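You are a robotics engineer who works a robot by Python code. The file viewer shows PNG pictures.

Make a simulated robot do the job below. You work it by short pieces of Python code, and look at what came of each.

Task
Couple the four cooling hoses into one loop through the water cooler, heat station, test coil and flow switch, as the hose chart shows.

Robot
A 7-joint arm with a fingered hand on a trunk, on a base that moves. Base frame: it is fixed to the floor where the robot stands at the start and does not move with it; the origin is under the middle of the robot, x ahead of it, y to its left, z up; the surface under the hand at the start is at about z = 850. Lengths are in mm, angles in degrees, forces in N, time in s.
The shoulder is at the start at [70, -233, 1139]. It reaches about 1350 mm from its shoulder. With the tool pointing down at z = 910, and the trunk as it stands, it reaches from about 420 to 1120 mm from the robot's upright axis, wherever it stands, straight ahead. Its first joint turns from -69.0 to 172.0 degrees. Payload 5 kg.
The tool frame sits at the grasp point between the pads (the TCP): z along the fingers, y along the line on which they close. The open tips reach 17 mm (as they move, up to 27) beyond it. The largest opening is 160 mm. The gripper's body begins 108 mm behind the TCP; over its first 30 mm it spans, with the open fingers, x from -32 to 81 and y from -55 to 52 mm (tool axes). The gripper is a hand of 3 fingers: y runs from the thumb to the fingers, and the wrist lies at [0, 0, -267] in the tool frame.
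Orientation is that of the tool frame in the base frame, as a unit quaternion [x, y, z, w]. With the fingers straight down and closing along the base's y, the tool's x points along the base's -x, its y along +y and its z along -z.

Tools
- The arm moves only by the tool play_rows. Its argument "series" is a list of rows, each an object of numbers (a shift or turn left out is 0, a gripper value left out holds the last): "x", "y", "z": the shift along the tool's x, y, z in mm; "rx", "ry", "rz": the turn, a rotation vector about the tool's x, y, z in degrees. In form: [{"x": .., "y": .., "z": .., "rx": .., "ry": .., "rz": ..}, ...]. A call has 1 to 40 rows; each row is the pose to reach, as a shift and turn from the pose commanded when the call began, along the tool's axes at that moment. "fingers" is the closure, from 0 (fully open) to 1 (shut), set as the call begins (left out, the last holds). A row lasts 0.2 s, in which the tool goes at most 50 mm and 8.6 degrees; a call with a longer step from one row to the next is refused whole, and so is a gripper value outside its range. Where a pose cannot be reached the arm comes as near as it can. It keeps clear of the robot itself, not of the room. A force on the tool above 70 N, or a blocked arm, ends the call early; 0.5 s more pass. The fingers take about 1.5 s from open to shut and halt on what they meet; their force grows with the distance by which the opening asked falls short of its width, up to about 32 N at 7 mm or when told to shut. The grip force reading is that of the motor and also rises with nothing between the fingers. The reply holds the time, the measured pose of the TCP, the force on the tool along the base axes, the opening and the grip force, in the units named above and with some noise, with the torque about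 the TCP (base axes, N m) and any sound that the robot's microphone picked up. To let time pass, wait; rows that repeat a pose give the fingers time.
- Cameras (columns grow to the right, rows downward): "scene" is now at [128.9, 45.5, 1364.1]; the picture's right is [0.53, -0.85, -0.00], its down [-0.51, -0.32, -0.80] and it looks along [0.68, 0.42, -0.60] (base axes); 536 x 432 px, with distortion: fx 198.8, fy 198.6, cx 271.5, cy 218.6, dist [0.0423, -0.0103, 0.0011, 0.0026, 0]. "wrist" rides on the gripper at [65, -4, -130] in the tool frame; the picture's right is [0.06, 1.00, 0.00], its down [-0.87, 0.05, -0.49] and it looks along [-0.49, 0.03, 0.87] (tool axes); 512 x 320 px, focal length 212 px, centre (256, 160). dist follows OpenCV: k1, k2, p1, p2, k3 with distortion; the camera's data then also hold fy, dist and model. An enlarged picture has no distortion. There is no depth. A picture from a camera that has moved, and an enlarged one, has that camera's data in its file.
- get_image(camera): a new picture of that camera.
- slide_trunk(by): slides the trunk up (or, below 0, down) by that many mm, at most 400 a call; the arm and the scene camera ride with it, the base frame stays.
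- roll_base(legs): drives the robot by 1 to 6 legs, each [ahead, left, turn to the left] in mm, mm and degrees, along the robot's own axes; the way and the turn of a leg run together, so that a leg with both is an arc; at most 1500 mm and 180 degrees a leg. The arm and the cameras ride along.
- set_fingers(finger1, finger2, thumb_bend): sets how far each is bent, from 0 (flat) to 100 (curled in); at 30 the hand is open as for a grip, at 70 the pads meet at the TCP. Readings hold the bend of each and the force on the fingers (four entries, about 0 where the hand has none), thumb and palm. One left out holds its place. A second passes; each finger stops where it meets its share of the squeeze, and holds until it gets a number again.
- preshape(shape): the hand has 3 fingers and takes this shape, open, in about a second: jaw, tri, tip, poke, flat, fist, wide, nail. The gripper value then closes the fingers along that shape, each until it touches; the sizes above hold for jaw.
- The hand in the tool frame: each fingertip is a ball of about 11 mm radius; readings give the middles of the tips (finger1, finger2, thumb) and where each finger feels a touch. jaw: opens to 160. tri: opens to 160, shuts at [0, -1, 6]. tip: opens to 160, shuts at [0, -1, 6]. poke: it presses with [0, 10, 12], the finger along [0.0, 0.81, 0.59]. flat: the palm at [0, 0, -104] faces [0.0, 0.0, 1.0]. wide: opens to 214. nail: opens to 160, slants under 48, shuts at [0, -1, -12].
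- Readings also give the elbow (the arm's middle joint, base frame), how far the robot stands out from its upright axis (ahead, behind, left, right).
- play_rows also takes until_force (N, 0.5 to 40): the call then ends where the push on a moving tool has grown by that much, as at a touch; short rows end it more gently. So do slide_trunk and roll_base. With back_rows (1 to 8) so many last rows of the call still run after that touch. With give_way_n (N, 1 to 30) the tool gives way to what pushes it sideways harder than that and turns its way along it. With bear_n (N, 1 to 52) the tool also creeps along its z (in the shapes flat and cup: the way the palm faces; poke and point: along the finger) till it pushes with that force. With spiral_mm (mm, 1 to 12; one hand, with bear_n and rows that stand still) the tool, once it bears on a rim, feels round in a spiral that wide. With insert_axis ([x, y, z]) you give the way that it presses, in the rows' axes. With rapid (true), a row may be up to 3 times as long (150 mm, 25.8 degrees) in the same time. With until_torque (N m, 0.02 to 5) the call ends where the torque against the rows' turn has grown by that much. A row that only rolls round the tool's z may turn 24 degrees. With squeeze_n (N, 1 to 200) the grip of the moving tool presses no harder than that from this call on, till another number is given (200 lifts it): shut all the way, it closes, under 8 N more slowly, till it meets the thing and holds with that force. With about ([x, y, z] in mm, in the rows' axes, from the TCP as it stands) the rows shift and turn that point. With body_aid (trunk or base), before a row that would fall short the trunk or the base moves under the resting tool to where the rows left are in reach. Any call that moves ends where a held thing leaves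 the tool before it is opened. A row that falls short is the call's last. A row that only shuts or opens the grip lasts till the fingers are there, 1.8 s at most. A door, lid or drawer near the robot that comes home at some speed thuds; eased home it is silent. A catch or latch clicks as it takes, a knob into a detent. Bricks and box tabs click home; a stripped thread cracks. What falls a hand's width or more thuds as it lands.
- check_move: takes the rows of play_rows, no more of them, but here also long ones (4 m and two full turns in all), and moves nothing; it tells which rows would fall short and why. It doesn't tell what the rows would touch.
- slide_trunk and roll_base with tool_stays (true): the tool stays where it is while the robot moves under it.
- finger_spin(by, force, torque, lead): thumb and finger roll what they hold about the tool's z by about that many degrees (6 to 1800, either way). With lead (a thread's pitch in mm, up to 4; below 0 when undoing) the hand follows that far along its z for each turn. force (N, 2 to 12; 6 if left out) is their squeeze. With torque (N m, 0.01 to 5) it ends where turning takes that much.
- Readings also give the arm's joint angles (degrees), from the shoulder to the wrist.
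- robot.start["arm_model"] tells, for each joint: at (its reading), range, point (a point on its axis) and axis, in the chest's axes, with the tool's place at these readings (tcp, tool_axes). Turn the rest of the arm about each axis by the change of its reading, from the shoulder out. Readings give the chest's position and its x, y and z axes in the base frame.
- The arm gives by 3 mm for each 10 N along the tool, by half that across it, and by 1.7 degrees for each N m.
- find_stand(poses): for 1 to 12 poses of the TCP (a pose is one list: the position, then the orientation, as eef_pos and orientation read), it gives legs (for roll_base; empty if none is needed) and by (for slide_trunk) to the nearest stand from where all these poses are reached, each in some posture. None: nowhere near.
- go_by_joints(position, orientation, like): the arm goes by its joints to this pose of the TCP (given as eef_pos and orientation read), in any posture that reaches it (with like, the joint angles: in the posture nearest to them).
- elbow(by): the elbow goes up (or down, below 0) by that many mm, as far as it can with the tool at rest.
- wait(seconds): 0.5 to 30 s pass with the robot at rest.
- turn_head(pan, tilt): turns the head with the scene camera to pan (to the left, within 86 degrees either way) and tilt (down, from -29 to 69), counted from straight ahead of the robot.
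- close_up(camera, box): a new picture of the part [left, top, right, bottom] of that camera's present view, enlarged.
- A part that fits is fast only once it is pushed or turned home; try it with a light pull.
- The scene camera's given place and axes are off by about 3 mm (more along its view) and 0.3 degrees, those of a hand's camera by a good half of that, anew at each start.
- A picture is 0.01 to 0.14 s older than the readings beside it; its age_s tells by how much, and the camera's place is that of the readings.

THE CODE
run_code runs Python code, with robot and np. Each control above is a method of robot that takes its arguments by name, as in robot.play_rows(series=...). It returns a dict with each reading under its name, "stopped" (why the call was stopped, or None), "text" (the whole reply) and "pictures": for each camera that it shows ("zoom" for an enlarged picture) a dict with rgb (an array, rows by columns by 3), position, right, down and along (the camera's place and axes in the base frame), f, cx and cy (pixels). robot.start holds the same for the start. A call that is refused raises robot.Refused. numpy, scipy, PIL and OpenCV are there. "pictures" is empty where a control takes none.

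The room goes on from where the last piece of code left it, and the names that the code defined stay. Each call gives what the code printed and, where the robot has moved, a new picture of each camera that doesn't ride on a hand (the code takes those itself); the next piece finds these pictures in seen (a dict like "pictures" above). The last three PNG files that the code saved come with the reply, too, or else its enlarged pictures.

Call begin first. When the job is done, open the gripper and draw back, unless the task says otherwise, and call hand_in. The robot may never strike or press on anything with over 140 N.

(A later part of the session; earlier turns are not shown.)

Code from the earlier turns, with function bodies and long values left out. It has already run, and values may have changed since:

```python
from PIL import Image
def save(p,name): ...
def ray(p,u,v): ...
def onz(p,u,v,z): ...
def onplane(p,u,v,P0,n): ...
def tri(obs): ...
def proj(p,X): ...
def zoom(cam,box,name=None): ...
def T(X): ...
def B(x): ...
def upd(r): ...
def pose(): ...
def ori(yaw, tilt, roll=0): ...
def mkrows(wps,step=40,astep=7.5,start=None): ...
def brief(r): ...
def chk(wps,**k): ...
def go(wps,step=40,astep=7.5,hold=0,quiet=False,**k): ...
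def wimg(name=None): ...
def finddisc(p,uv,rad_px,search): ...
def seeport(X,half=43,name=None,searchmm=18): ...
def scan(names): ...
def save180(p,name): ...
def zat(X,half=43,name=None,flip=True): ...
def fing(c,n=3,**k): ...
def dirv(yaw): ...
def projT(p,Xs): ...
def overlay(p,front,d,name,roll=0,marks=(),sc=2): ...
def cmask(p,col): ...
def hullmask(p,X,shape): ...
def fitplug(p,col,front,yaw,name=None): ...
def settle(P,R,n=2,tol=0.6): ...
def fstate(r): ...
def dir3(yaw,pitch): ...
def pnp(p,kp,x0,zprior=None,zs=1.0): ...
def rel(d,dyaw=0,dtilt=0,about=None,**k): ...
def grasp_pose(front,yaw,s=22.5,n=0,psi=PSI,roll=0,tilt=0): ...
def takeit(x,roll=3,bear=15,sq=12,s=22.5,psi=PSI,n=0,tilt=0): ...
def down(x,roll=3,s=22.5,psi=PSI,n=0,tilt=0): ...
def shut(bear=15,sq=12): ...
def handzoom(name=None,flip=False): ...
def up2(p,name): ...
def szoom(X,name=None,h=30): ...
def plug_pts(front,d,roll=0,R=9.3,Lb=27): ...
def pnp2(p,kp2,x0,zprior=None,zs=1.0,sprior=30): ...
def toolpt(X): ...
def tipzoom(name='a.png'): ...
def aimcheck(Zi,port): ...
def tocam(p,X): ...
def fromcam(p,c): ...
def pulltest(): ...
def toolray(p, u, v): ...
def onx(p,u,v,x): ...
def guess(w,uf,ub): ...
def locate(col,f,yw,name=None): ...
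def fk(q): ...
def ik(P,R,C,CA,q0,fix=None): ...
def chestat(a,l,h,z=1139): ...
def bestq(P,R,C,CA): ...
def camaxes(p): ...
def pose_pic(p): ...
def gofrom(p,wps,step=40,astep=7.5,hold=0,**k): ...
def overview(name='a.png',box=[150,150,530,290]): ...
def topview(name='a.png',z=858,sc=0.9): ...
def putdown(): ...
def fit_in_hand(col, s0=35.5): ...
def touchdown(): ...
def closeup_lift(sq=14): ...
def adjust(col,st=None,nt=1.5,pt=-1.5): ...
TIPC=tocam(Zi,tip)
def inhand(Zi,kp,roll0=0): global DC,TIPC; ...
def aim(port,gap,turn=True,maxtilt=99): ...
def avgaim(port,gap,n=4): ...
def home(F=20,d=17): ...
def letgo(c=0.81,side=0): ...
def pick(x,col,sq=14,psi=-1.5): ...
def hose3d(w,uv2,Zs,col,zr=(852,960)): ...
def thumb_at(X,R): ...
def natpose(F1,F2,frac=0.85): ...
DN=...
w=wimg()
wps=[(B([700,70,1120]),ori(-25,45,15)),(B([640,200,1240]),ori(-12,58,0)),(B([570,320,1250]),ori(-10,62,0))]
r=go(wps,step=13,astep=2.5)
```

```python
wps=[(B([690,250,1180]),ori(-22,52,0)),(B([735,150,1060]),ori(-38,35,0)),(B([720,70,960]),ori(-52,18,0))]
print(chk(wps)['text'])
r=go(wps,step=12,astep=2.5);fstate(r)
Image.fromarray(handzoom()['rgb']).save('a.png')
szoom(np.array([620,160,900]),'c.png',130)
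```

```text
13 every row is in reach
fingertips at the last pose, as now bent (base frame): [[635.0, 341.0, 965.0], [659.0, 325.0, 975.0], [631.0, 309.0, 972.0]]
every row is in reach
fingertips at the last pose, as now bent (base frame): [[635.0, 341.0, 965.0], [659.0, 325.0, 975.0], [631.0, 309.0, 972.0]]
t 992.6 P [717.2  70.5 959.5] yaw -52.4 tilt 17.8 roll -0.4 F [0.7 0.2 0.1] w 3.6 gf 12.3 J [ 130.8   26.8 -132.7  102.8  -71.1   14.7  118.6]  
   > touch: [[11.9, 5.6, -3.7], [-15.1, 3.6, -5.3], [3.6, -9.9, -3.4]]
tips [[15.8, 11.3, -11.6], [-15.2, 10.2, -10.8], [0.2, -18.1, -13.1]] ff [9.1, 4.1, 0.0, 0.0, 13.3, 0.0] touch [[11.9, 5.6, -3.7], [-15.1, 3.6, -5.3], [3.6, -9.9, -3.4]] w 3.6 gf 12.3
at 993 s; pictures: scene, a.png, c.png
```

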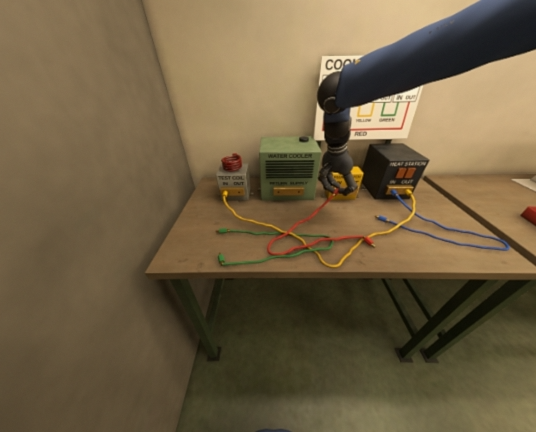

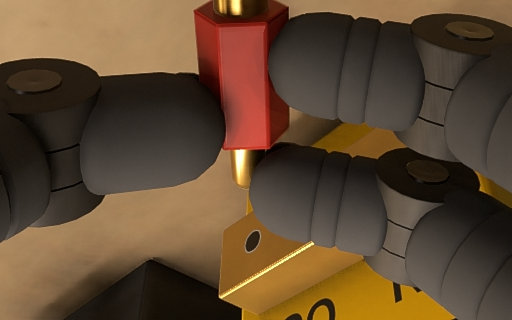

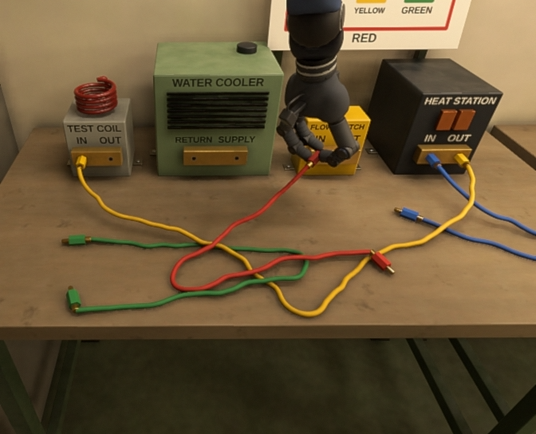

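```python
r=go([(B([700,30,900]),ori(-58,5)),(B([692,18,866]),ori(-60,0,0.5))],step=8,astep=2.5,hold=1,until_force=4);fstate(r)
r=rel([0,0,-16],step=1.5,until_force=2.5)
w=wimg();up2(w,'a.png');topview('b.png')
```

```text
t 997.5 P [692.9  15.8 865.9] yaw -59.8 tilt 0.2 roll 0.5 F [0.8 0.4 0.1] w 3.6 gf 12.4 J [ 122.3   39.4 -129.8  100.1  -67.7   20.1  116.2]  
   > touch: [[12.0, 5.2, -4.0], [-14.9, 3.2, -3.7], [3.2, -10.6, -4.3]]
tips [[15.8, 11.3, -11.6], [-15.2, 10.2, -10.8], [0.2, -18.1, -13.1]] ff [9.1, 3.8, 0.1, 0.0, 13.2, 0.0] touch [[12.0, 5.2, -4.0], [-14.9, 3.2, -3.7], [3.2, -10.6, -4.3]] w 3.6 gf 12.4
t 1000.0 P [691.4  16.6 855.1] yaw -59.8 tilt 0.2 roll 0.4 F [ 0.1  0.1 -0.7] w 3.7 gf 12.5 J [ 121.4   39.5 -129.7  100.2  -67.3   19.3  116.3] STOP stopped in row 10: the force on the tool changed by as much as was asked; the commanded pose now lies on the row's line, as far along as the tool got
   > touch: [[12.1, 4.5, -3.3], [-14.7, 3.0, -5.1], [2.7, -9.5, -3.5]]
at 1000 s; pictures: scene, a.png, b.png
```

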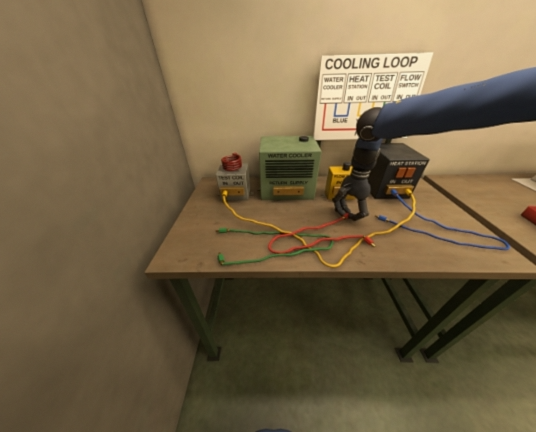

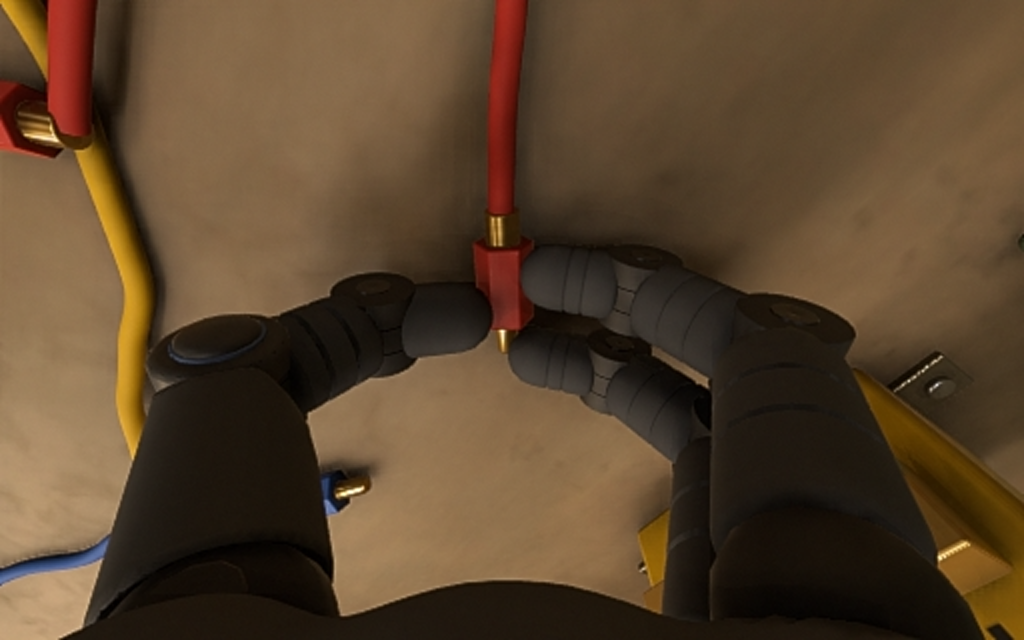

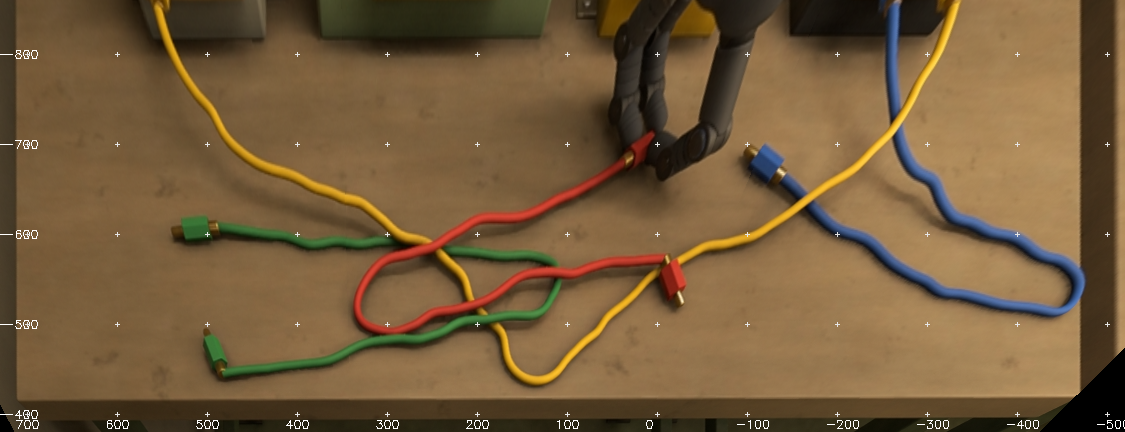

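```python
r=fing(0.81,6,squeeze_n=5)
r=rel(dirv(-60)*-18+np.array([0,0,65]),step=10,hold=2)
w=wimg();up2(w,'a.png')
topview('c.png')
```

```text
t 1004.2 P [682.5  32.6 920.1] yaw -59.8 tilt 0.2 roll 0.4 F [-0.6 -1.  -0.5] w 30.3 gf 0.1 J [ 125.3   39.1 -127.3  101.1  -71.4   22.8  116.9]
at 1004 s; pictures: scene, a.png, c.png
```

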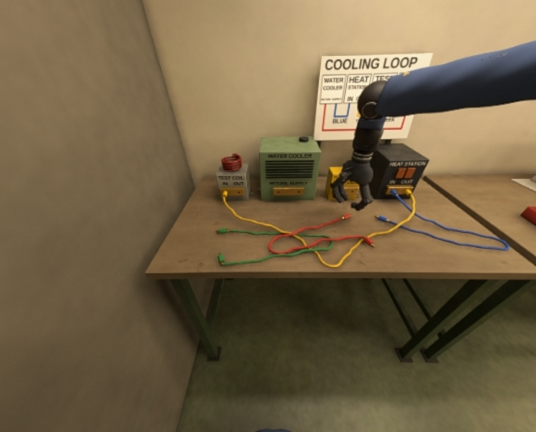

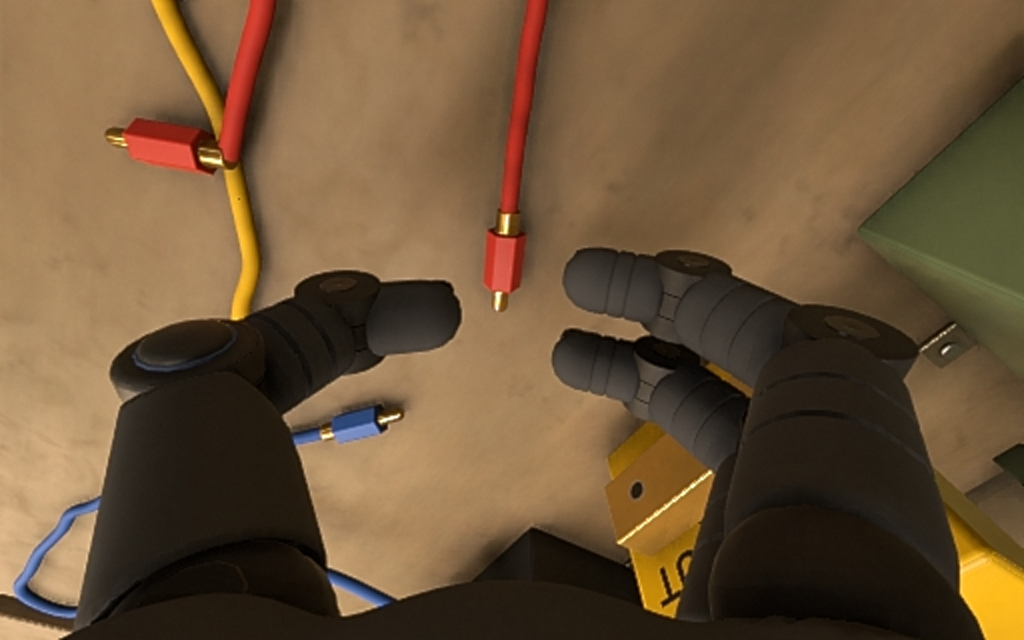

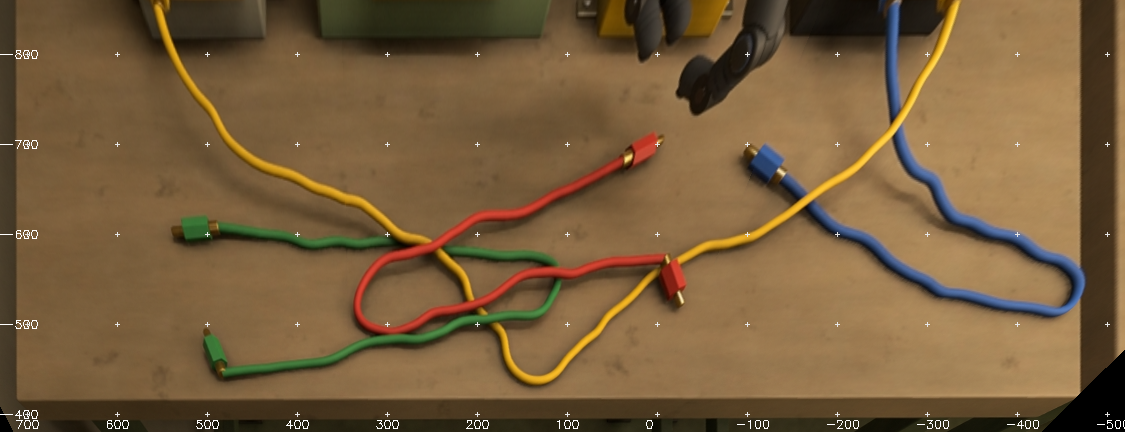

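```python
f,yw=guess(w,(501,288),(506,238));print(f,yw)
x=locate('red',f[:2],yw,'b.png')
def pick(x,col,sq=14,psi=-1.5,st=34.2):
    p=wimg()
    G,RG=grasp_pose(x[:2],x[2],roll=0.5,s=st,psi=psi,n=1.5)
    r=gofrom(p,[(B(G+[0,0,885]),RG),(B(G+[0,0,856]),RG)],step=8,hold=2,until_force=4)
    if r['stopped'] : fstate(r); raise RuntimeError('touched early')
    touchdown(); adjust(col,st=st,pt=psi)
    return closeup_lift(sq)
r=pick(x,'red')
```

```text
[691.7   7.9 860.3] -62.069672170605024
red [691.1   8.8 -62.7]
t 1007.5 P [677.4  41.5 856.9] yaw -64.4 tilt -0.1 roll 0.3 F [-0.3 -0.7 -0.5] w 30.3 gf 0.1 J [ 120.8   39.  -127.6  102.4  -68.2   18.9  123.8]  
t 1010.0 P [676.9  41.5 848.9] yaw -64.4 tilt -0.1 roll 0.3 F [ 0.3 -0.4  5.7] w 30.3 gf 0.0 J [ 120.1   39.1 -127.5  102.4  -67.9   18.3  123.8]  
   > touch: [[13.8, 19.1, -1.7], [-16.4, 18.8, -1.2], [-0.2, -27.1, -1.1]]
in hand: s 33.3 n 2.0 psi -2.4
t 1013.5 P [676.3  42.4 848.4] yaw -64.4 tilt 0.0 roll 0.3 F [-0.9 -0.7  3.9] w 29.5 gf 0.0 J [ 120.    39.2 -127.3  102.4  -68.1   18.2  123.8]  
   > touch: [[14.5, 18.9, -1.2], [-16.2, 18.9, -1.3], [-0.2, -25.8, -1.0]]
in hand: s 34.0 n 1.7 psi -1.9
tips [[14.8, 7.3, -12.6], [-15.3, 16.2, -12.1], [0.2, -19.7, -14.6]] ff [3.9, 1.3, 0.0, 0.1, 4.8, 0.0] touch [[14.6, 6.3, -2.1], [-16.2, 7.8, -10.3], [-0.8, -14.3, -8.3]] w 8.4 gf 5.7
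t 1018.0 P [675.5  42.8 857.7] yaw -64.4 tilt -0.1 roll 0.3 F [0.5 0.9 0.4] w 5.9 gf 4.5 J [ 120.5   39.3 -126.9  102.6  -68.8   18.7  123.7]  
   > touch: [-, [-16.8, 5.7, -8.2], [-0.3, -8.4, -10.9]]
tips [[15.1, 8.5, -10.8], [-14.6, 15.5, -12.1], [-0.2, -19.0, -12.9]] ff [0.0, 1.4, 0.0, 0.0, 3.4, 0.1] touch [None, [-16.8, 5.7, -8.2], [-0.3, -8.4, -10.9]] w 5.9 gf 4.5
tips [[14.7, 6.5, -11.0], [-15.2, 13.1, -11.5], [0.4, -16.8, -12.3]] ff [0.0, 5.4, 0.0, 0.0, 10.4, 0.0] touch [None, [-15.8, 5.9, -8.6], [-0.5, -9.3, -10.2]] w 3.1 gf 14.1
at 1021 s; pictures: scene, b.png, a.png
```

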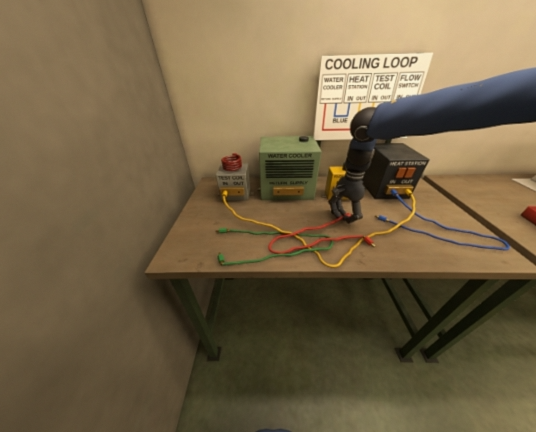

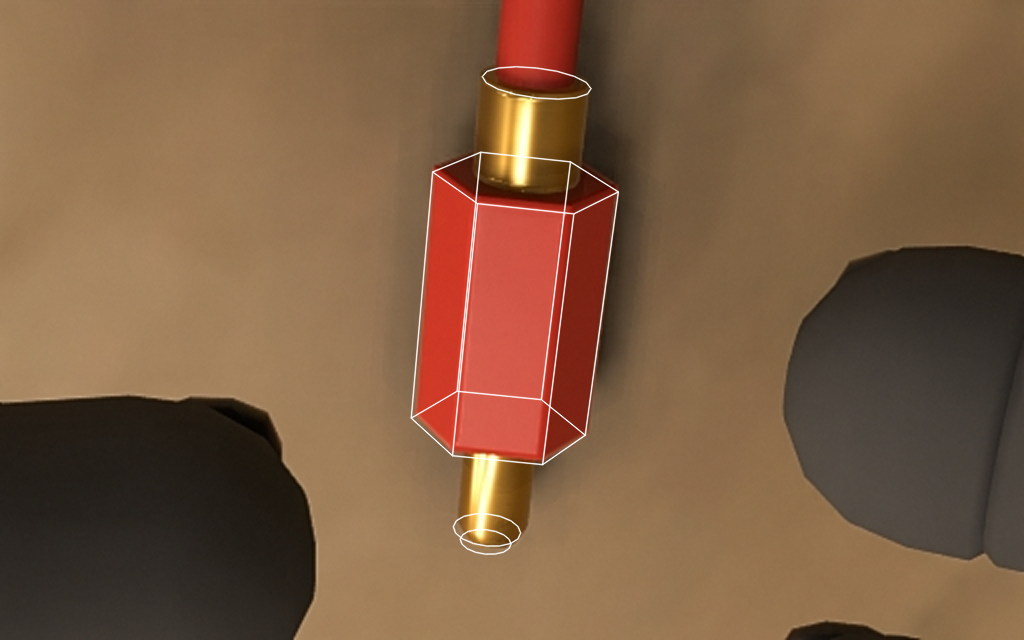

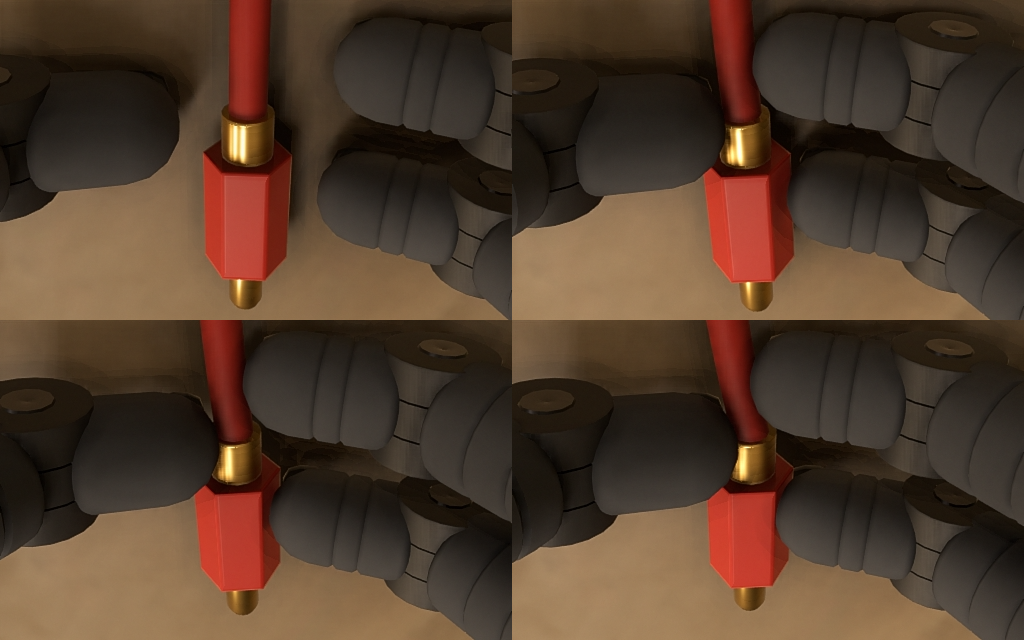

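```python
wps=[(B([690,70,920]),ori(-55,8)),(B([715,150,970]),ori(-38,15))]
r=go(wps,step=8,astep=2.5,hold=1);fstate(r)
Image.fromarray(handzoom()['rgb']).save('a.png');topview('b.png')
```

```text
t 1025.9 P [715.  148.7 971.1] yaw -37.9 tilt 15.0 roll 0.1 F [ 0.3 -0.  -0.1] w 2.7 gf 13.8 J [ 128.    25.9 -124.7  102.7  -72.2   14.9  108.3]  
   > touch: [-, [-15.0, 5.0, -8.9], [-2.4, -9.5, -9.3]]
tips [[14.9, 7.2, -9.2], [-15.2, 13.1, -11.5], [0.4, -16.8, -12.3]] ff [0.0, 6.1, 0.0, 0.0, 11.3, 0.0] touch [None, [-15.0, 5.0, -8.9], [-2.4, -9.5, -9.3]] w 2.7 gf 13.8
at 1026 s; pictures: scene, a.png, b.png
```

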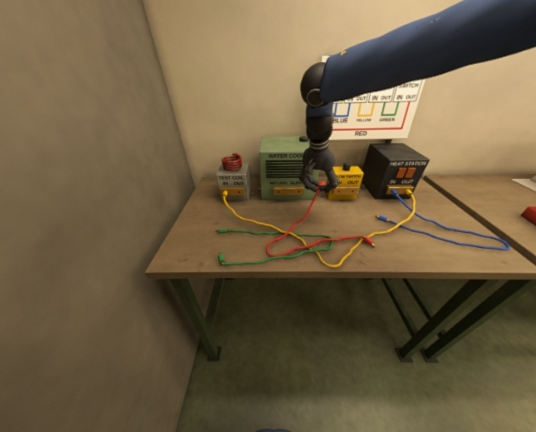

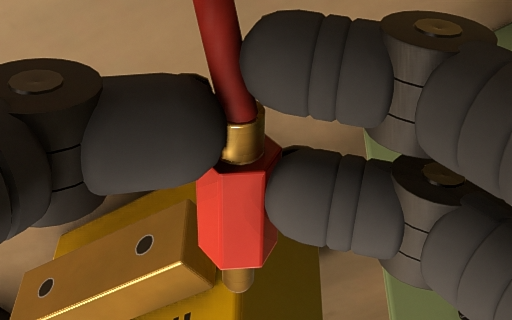

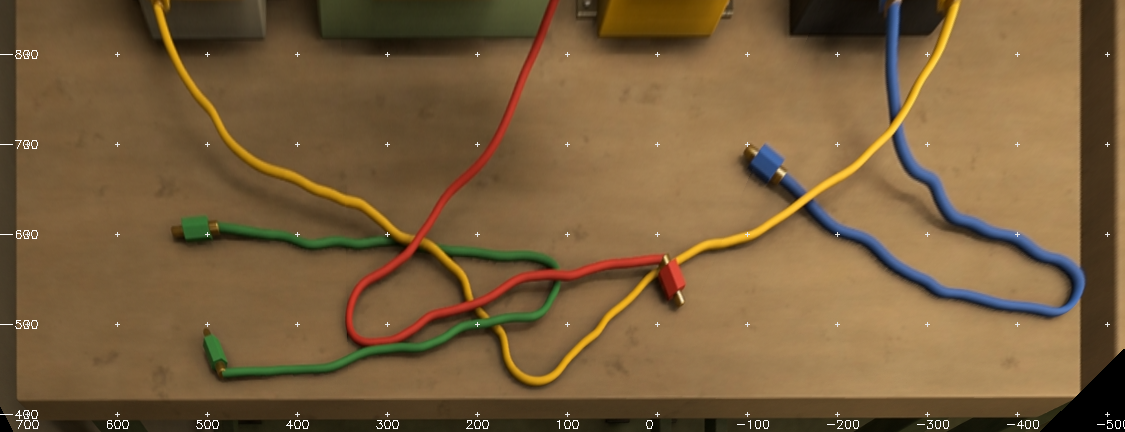

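```python
wps=[(B([690,220,1110]),ori(-25,35)),(B([590,290,1250]),ori(-15,45)),(B([470,300,1270]),ori(-10,40))]
print(chk(wps)['text'])
r=go(wps,step=13,astep=2.5);fstate(r)
Image.fromarray(handzoom()['rgb']).save('a.png')
szoom(np.array([560,200,900]),'c.png',130);up2(wimg(),'b.png')
```

```text
13 every row is in reach
fingertips at the last pose, as now bent (base frame): [[311.0, 452.0, 1266.0], [331.0, 462.0, 1287.0], [325.0, 431.0, 1278.0]]
every row is in reach
fingertips at the last pose, as now bent (base frame): [[311.0, 452.0, 1266.0], [331.0, 462.0, 1287.0], [325.0, 431.0, 1278.0]]
t 1033.9 P [ 469.5  299.5 1268.3] yaw -10.1 tilt 40.1 roll -0.2 F [ 0.1 -0.3 -1. ] w 2.9 gf 14.0 J [ 161.4   20.6 -106.8  128.2  -74.4   21.7  112.4]  
   > touch: [-, [-14.9, 6.9, -9.2], [-2.3, -9.4, -9.2]]
tips [[14.9, 7.2, -9.2], [-14.8, 14.2, -12.3], [0.4, -16.8, -12.3]] ff [0.0, 7.3, 0.0, 0.1, 12.9, 0.1] touch [None, [-14.9, 6.9, -9.2], [-2.3, -9.4, -9.2]] w 2.9 gf 14.0
at 1035 s; pictures: scene, a.png, c.png, b.png
```

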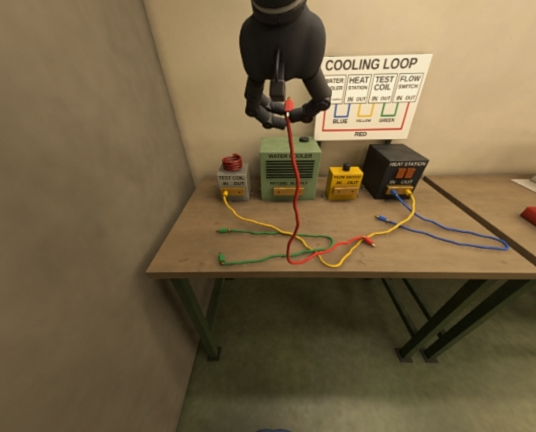

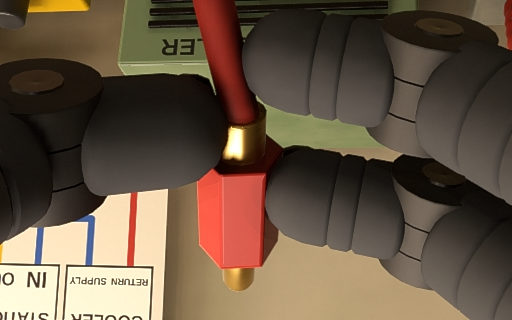

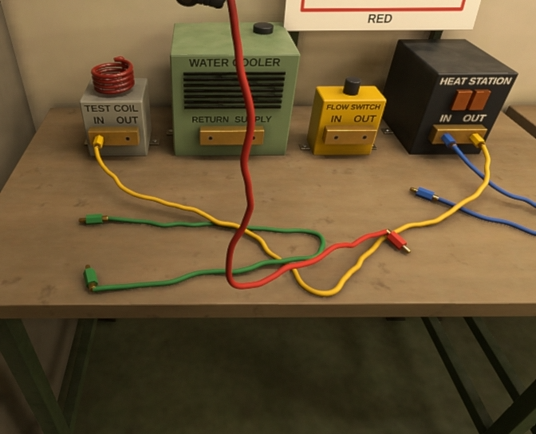

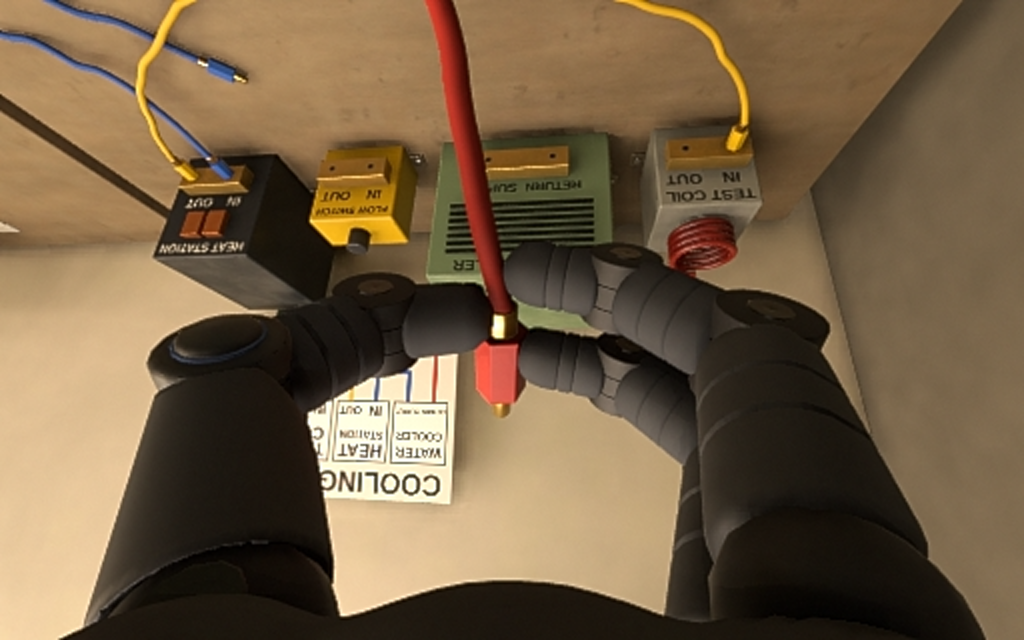

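```python
wps=[(B([470,300,1210]),ori(-8,40)),(B([580,300,1150]),ori(-5,38)),(B([670,300,1050]),ori(-2,28))]
r=go(wps,step=9,astep=2.5);fstate(r)
szoom(np.array([560,200,900]),'b.png',130)
wps=[(B([715,298,960]),ori(0,12)),(B([718,296,903]),ori(0,0))]
r=go(wps,step=7,astep=2,hold=2,until_force=5);fstate(r)
szoom(np.array([560,200,900]),'c.png',130)
Zi=tipzoom('a.png')
```

```text
t 1042.2 P [ 670.1  301.9 1050.4] yaw -1.7 tilt 28.2 roll 0.1 F [-0.9 -0.1  0.2] w 3.0 gf 13.8 J [ 136.4   20.1 -120.2  114.6  -62.4    5.9   93.1]  
   > touch: [-, [-15.2, 6.4, -9.3], [-2.4, -9.4, -7.8]]
tips [[14.9, 7.2, -9.2], [-15.2, 13.0, -11.6], [0.4, -16.8, -12.3]] ff [0.1, 6.8, 0.0, 0.0, 13.0, 0.1] touch [None, [-15.2, 6.4, -9.3], [-2.4, -9.4, -7.8]] w 3.0 gf 13.8
t 1049.0 P [718.5 297.1 903.4] yaw 0.1 tilt -0.1 roll 0.2 F [ 0.1 -0.6  0. ] w 2.9 gf 13.7 J [ 122.2   14.8 -126.4   92.4  -61.2   29.6   75.3]  
   > touch: [-, [-15.3, 5.3, -9.3], [-2.2, -9.1, -9.0]]
tips [[14.9, 7.2, -9.2], [-15.2, 13.0, -11.6], [0.7, -16.9, -13.5]] ff [0.0, 6.4, 0.0, 0.0, 12.6, 0.0] touch [None, [-15.3, 5.3, -9.3], [-2.2, -9.1, -9.0]] w 2.9 gf 13.7
at 1049 s; pictures: scene, b.png, c.png, a.png
```

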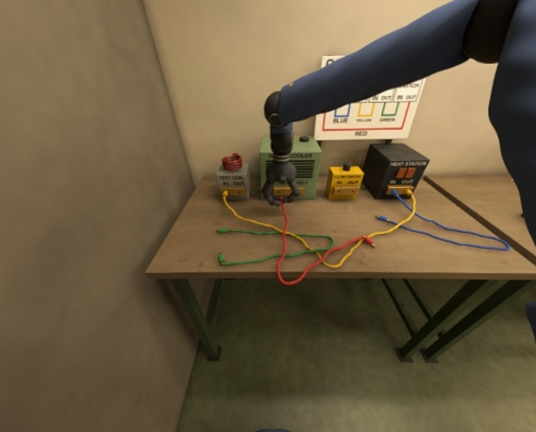

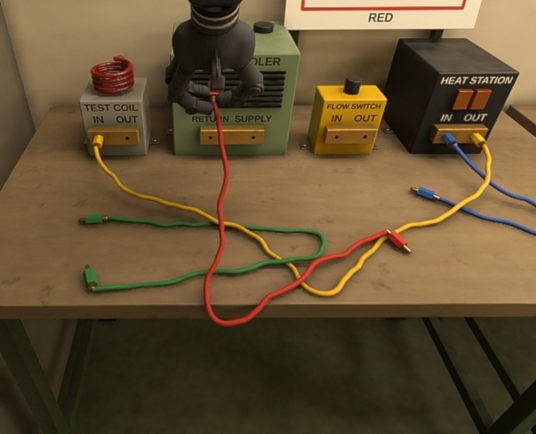

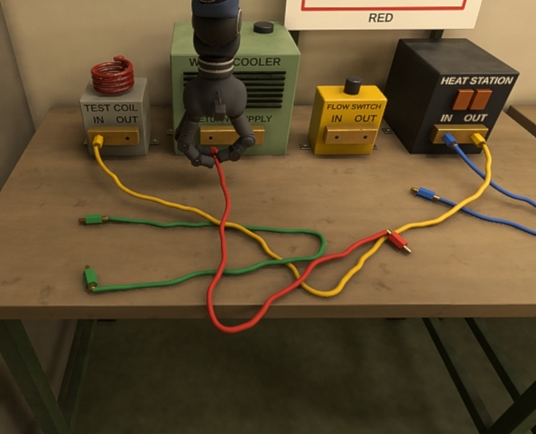

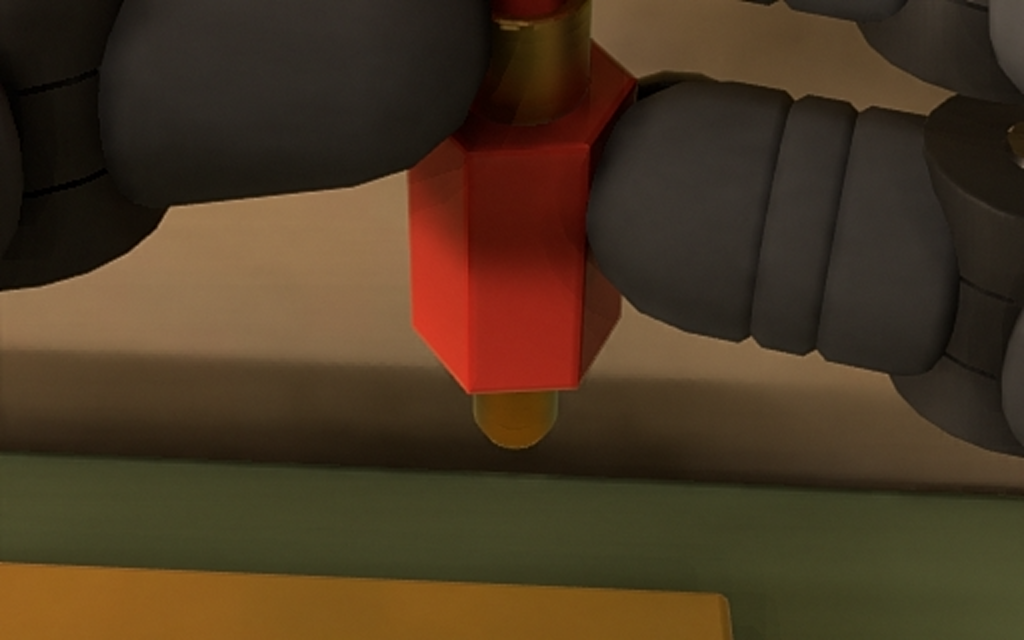

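```python
kp={('b',2):(468,152),('b',1):(588,143),('b',0):(636,85),('f',2):(470,392),('f',1):(577,388),('f',0):(621,310),('f',3):(414,326),('t',4):(515,447)}
xi,tip=inhand(Zi,kp,0)
```

```text
[755.1 294.  905.5   2.1  -7.7  -5.2] 1.1 tip [769.  294.5 903.6] grip dz 5.0
[753.1 293.9 907.9   2.1  -8.8  -5.2] 1.39 tip [767.  294.4 905.8] grip dz 8.0
at 1049 s; pictures: a.png
```

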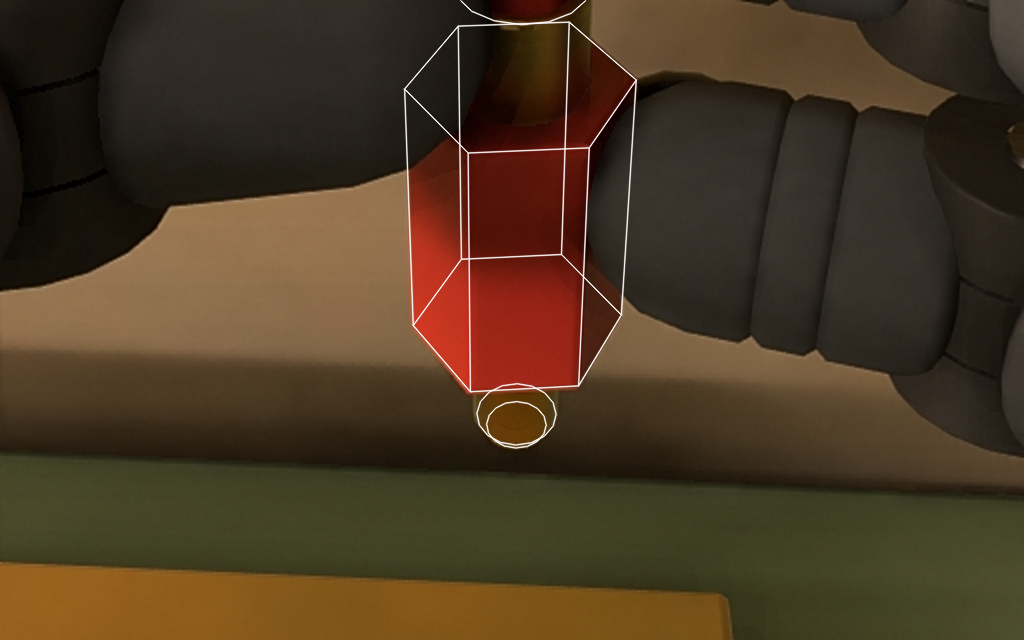

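```python
r=aim('ret',9)
r=avgaim('ret',3)
Zi=tipzoom('a.png');w=wimg();up2(w,'b.png')
```

```text
hole [800.2 297.3 909.3] tip [768.3 294.4 904.3] yaw 2.1 pitch -8.1 move [22.9  2.8  5. ]
t 1050.9 P [739.2 300.5 901.3] yaw -2.3 tilt 7.8 roll 0.3 F [-0.6 -0.5  0.3] w 2.9 gf 14.2 J [ 122.1   15.3 -125.7   94.7  -59.5   20.8   80.1]  
   > touch: [-, [-15.2, 6.1, -6.8], [-1.8, -9.1, -9.0]]
[800.2 297.4 910.9] [789.8 297.6 909. ]
[800.2 297.  910. ] [789.2 297.3 908.9]
[800.2 297.5 911.3] [789.7 297.9 909.6]
[800.2 297.6 909.5] [789.6 298.2 908.6]
mean hole [800.2 297.4 910.4] move [ 7.6 -0.4  0.9]
t 1055.9 P [748.3 301.9 900.8] yaw -2.3 tilt 7.8 roll 0.3 F [-0.3 -0.7 -0.6] w 2.9 gf 14.3 J [ 121.7   15.  -125.7   93.3  -59.8   21.1   79.1]  
   > touch: [-, [-14.8, 5.6, -8.6], [-3.5, -8.5, -8.3]]
at 1056 s; pictures: scene, a.png, b.png
```

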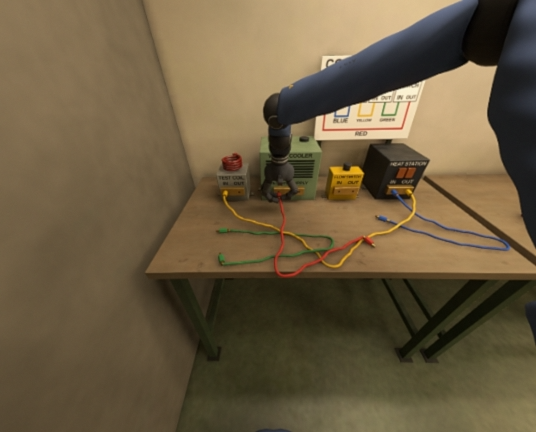

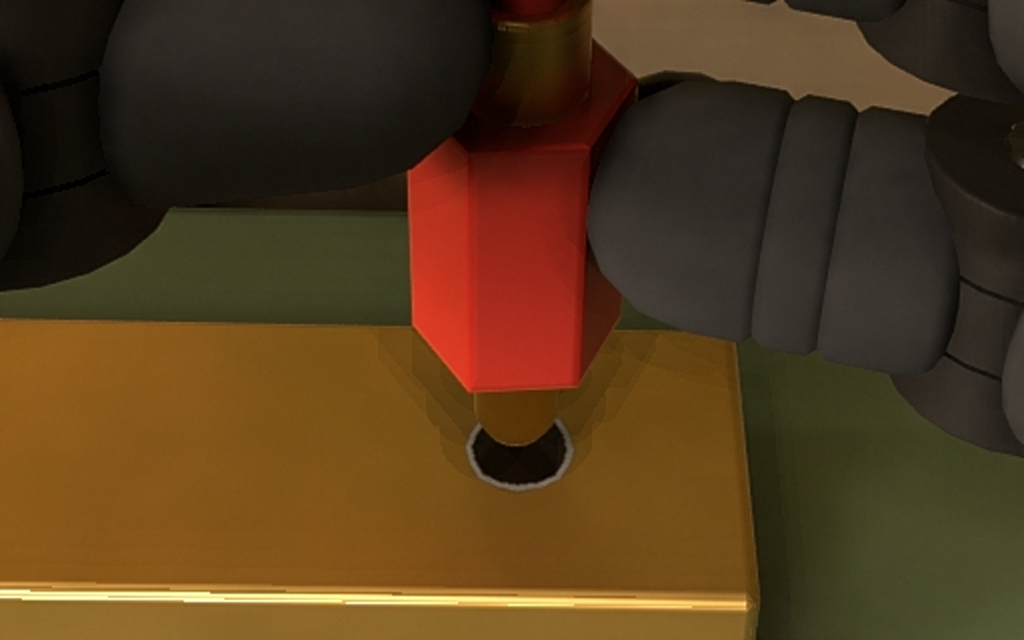

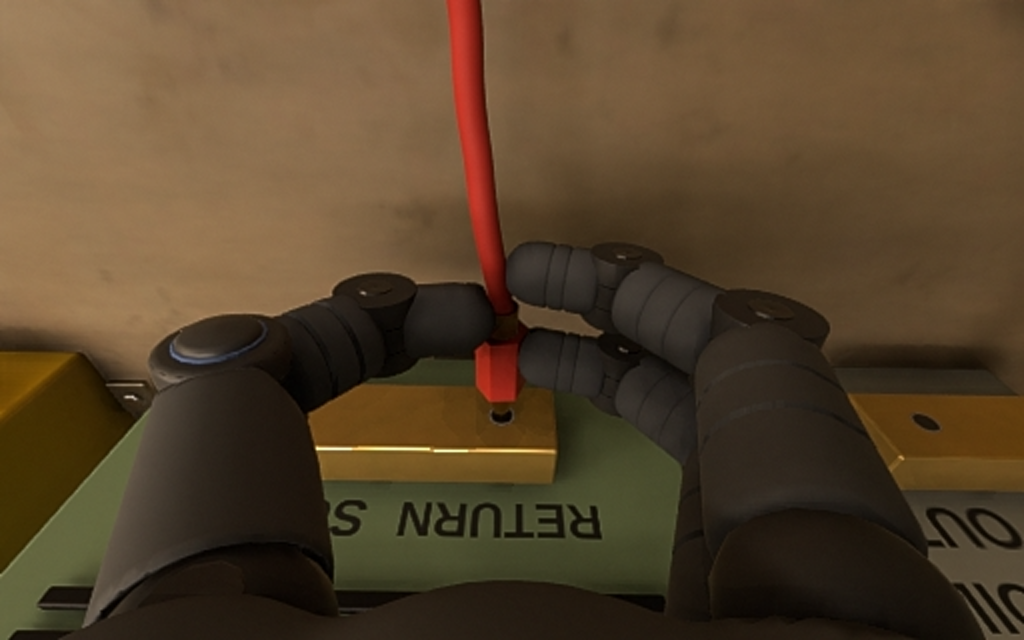

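```python
r=rel([12,0,0],step=0.8,until_force=3,hold=2);fstate(r)
Zi=tipzoom('a.png');print(fromcam(Zi,TIPC))
```

```text
t 1058.8 P [756.7 300.5 901.3] yaw -2.4 tilt 7.8 roll 0.3 F [-1.3  0.8  1.1] w 2.6 gf 14.5 J [ 121.8   14.4 -126.6   92.3  -59.    21.6   78.8] STOP stopped in row 12: the force on the tool changed by as much as was asked; the commanded pose now lies on the row's line, as far along as the tool got
   > touch: [-, [-15.4, 6.4, -8.0], [-2.6, -8.8, -8.5]]
tips [[15.3, 7.7, -9.1], [-14.9, 14.5, -12.1], [0.7, -16.9, -13.5]] ff [0.0, 7.2, 0.1, 0.1, 13.0, 0.0] touch [None, [-15.4, 6.4, -8.0], [-2.6, -8.8, -8.5]] w 2.6 gf 14.5
[804.2 296.  909. ]
at 1059 s; pictures: scene, a.png
```

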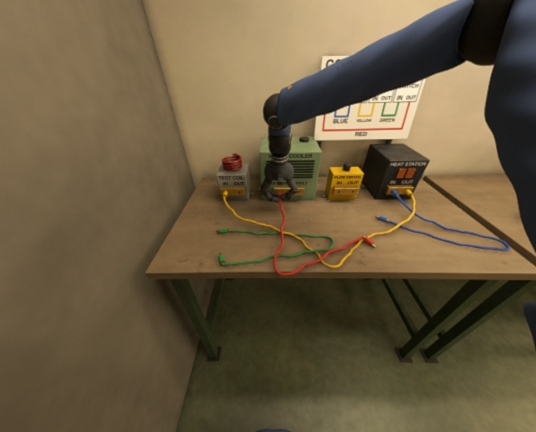

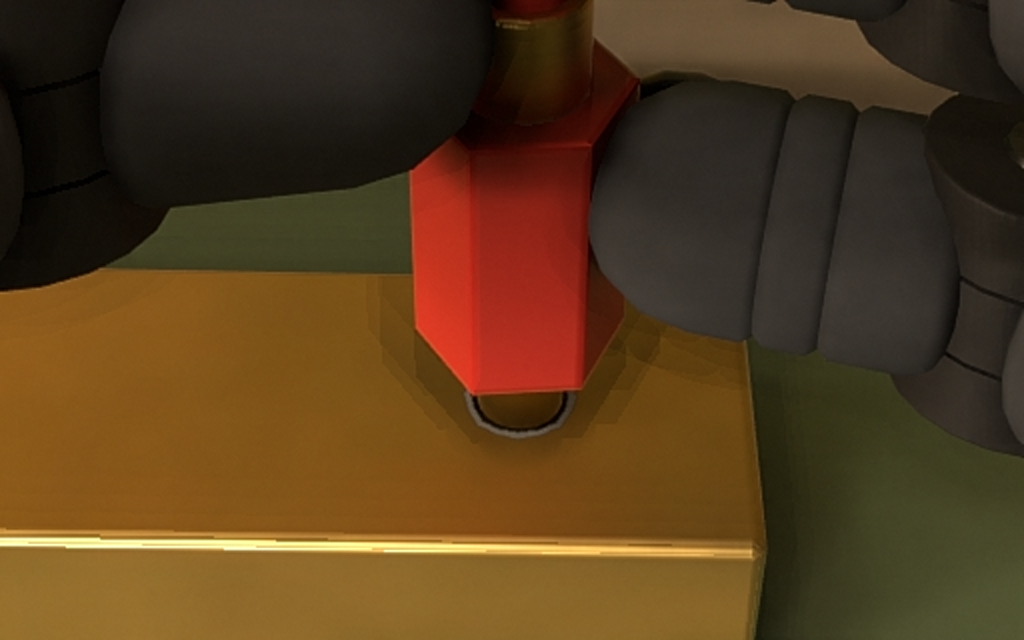

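```python
r=home(d=19)
```

```text
t 1063.8 P [766.1 300.8 902.2] yaw -2.5 tilt 7.9 roll 0.2 F [-4.8 -1.1 -1.3] w 2.4 gf 14.1 J [ 121.3   14.  -126.6   90.5  -59.4   22.    77.8] STOP stopped in row 23: the force on the tool changed by as much as was asked; the commanded pose now lies on the row's line, as far along as the tool got
   > touch: [-, [-16.0, 5.5, -6.7], [-5.1, -10.5, -7.0]]
   > heard: snap
tips [[15.3, 7.7, -9.1], [-14.9, 12.4, -12.0], [0.7, -16.9, -13.5]] ff [0.0, 8.0, 0.1, 0.0, 15.1, 0.1] touch [None, [-16.0, 5.5, -6.7], [-5.1, -10.5, -7.0]] w 2.4 gf 14.1
[815.2 296.2 908.7]
at 1064 s; pictures: scene, a.png
```

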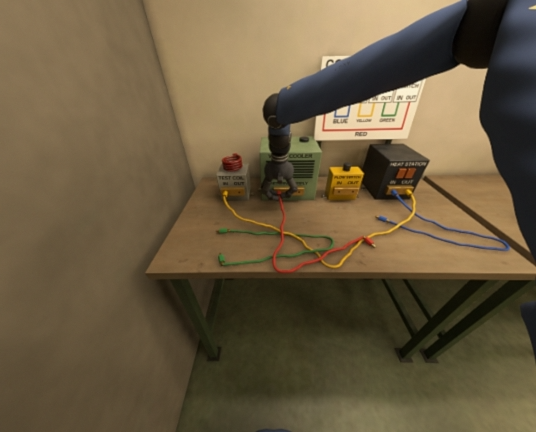

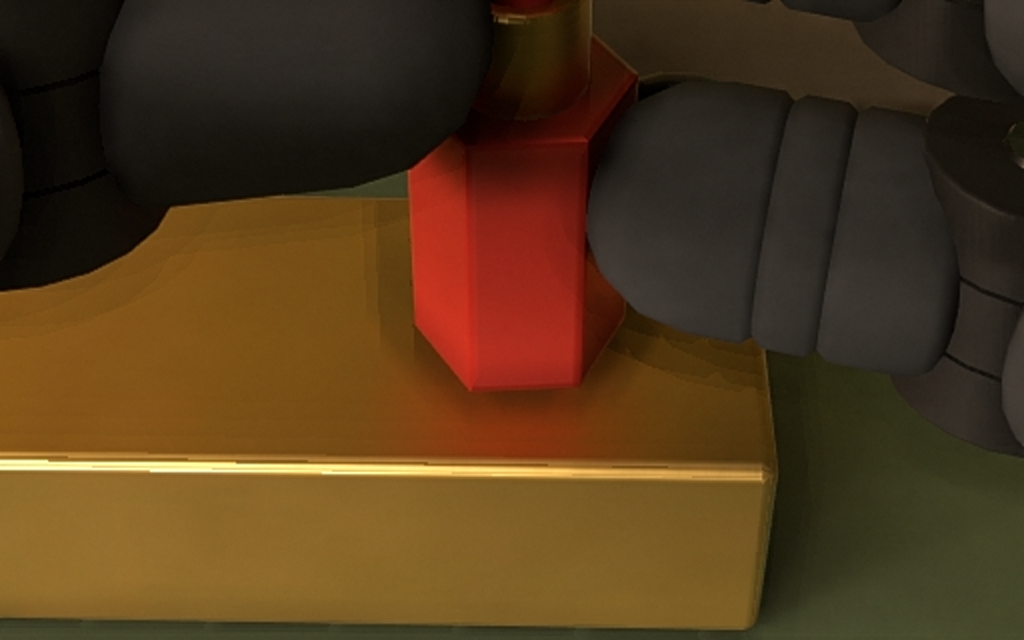

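```python
r=letgo()
r=go([(B([680,200,1000]),ori(0,0)),(B([560,-10,960]),ori(-40,0))],step=25,hold=2)
w=wimg();up2(w,'a.png');topview('b.png')
```

```text
f0 [ 2.7  1.1 -1.5] [766.8 300.2 902.3]
f1 [ 6.3  1.7 -1.6] [766.  299.3 903.7]
t 1070.0 P [764.9 300.5 901.5] yaw -2.3 tilt 7.8 roll 0.3 F [-0.9 -0.1 -0.8] w 29.5 gf 0.0 J [ 121.3   14.2 -126.5   90.7  -59.5   22.1   77.6]  
t 1071.9 P [763.9 299.8 927. ] yaw -2.3 tilt 7.7 roll 0.2 F [-0.2  0.6  0.1] w 29.5 gf 0.1 J [ 122.8   14.5 -125.6   90.7  -60.9   23.5   77.2]  
t 1073.4 P [747.4 299.9 977.2] yaw -2.3 tilt 7.8 roll 0.3 F [ 0.5 -0.1 -0.1] w 29.5 gf 0.1 J [ 126.6   15.1 -124.5   92.1  -62.8   26.4   77.4]  
t 1077.1 P [561.2  -9.2 961.7] yaw -40.0 tilt 0.3 roll -0.2 F [-0.7  0.2 -0.8] w 29.5 gf 0.1 J [ 137.3   47.7 -132.   117.2  -72.9   24.1  101.7]
at 1077 s; pictures: scene, c.png, a.png, b.png
```

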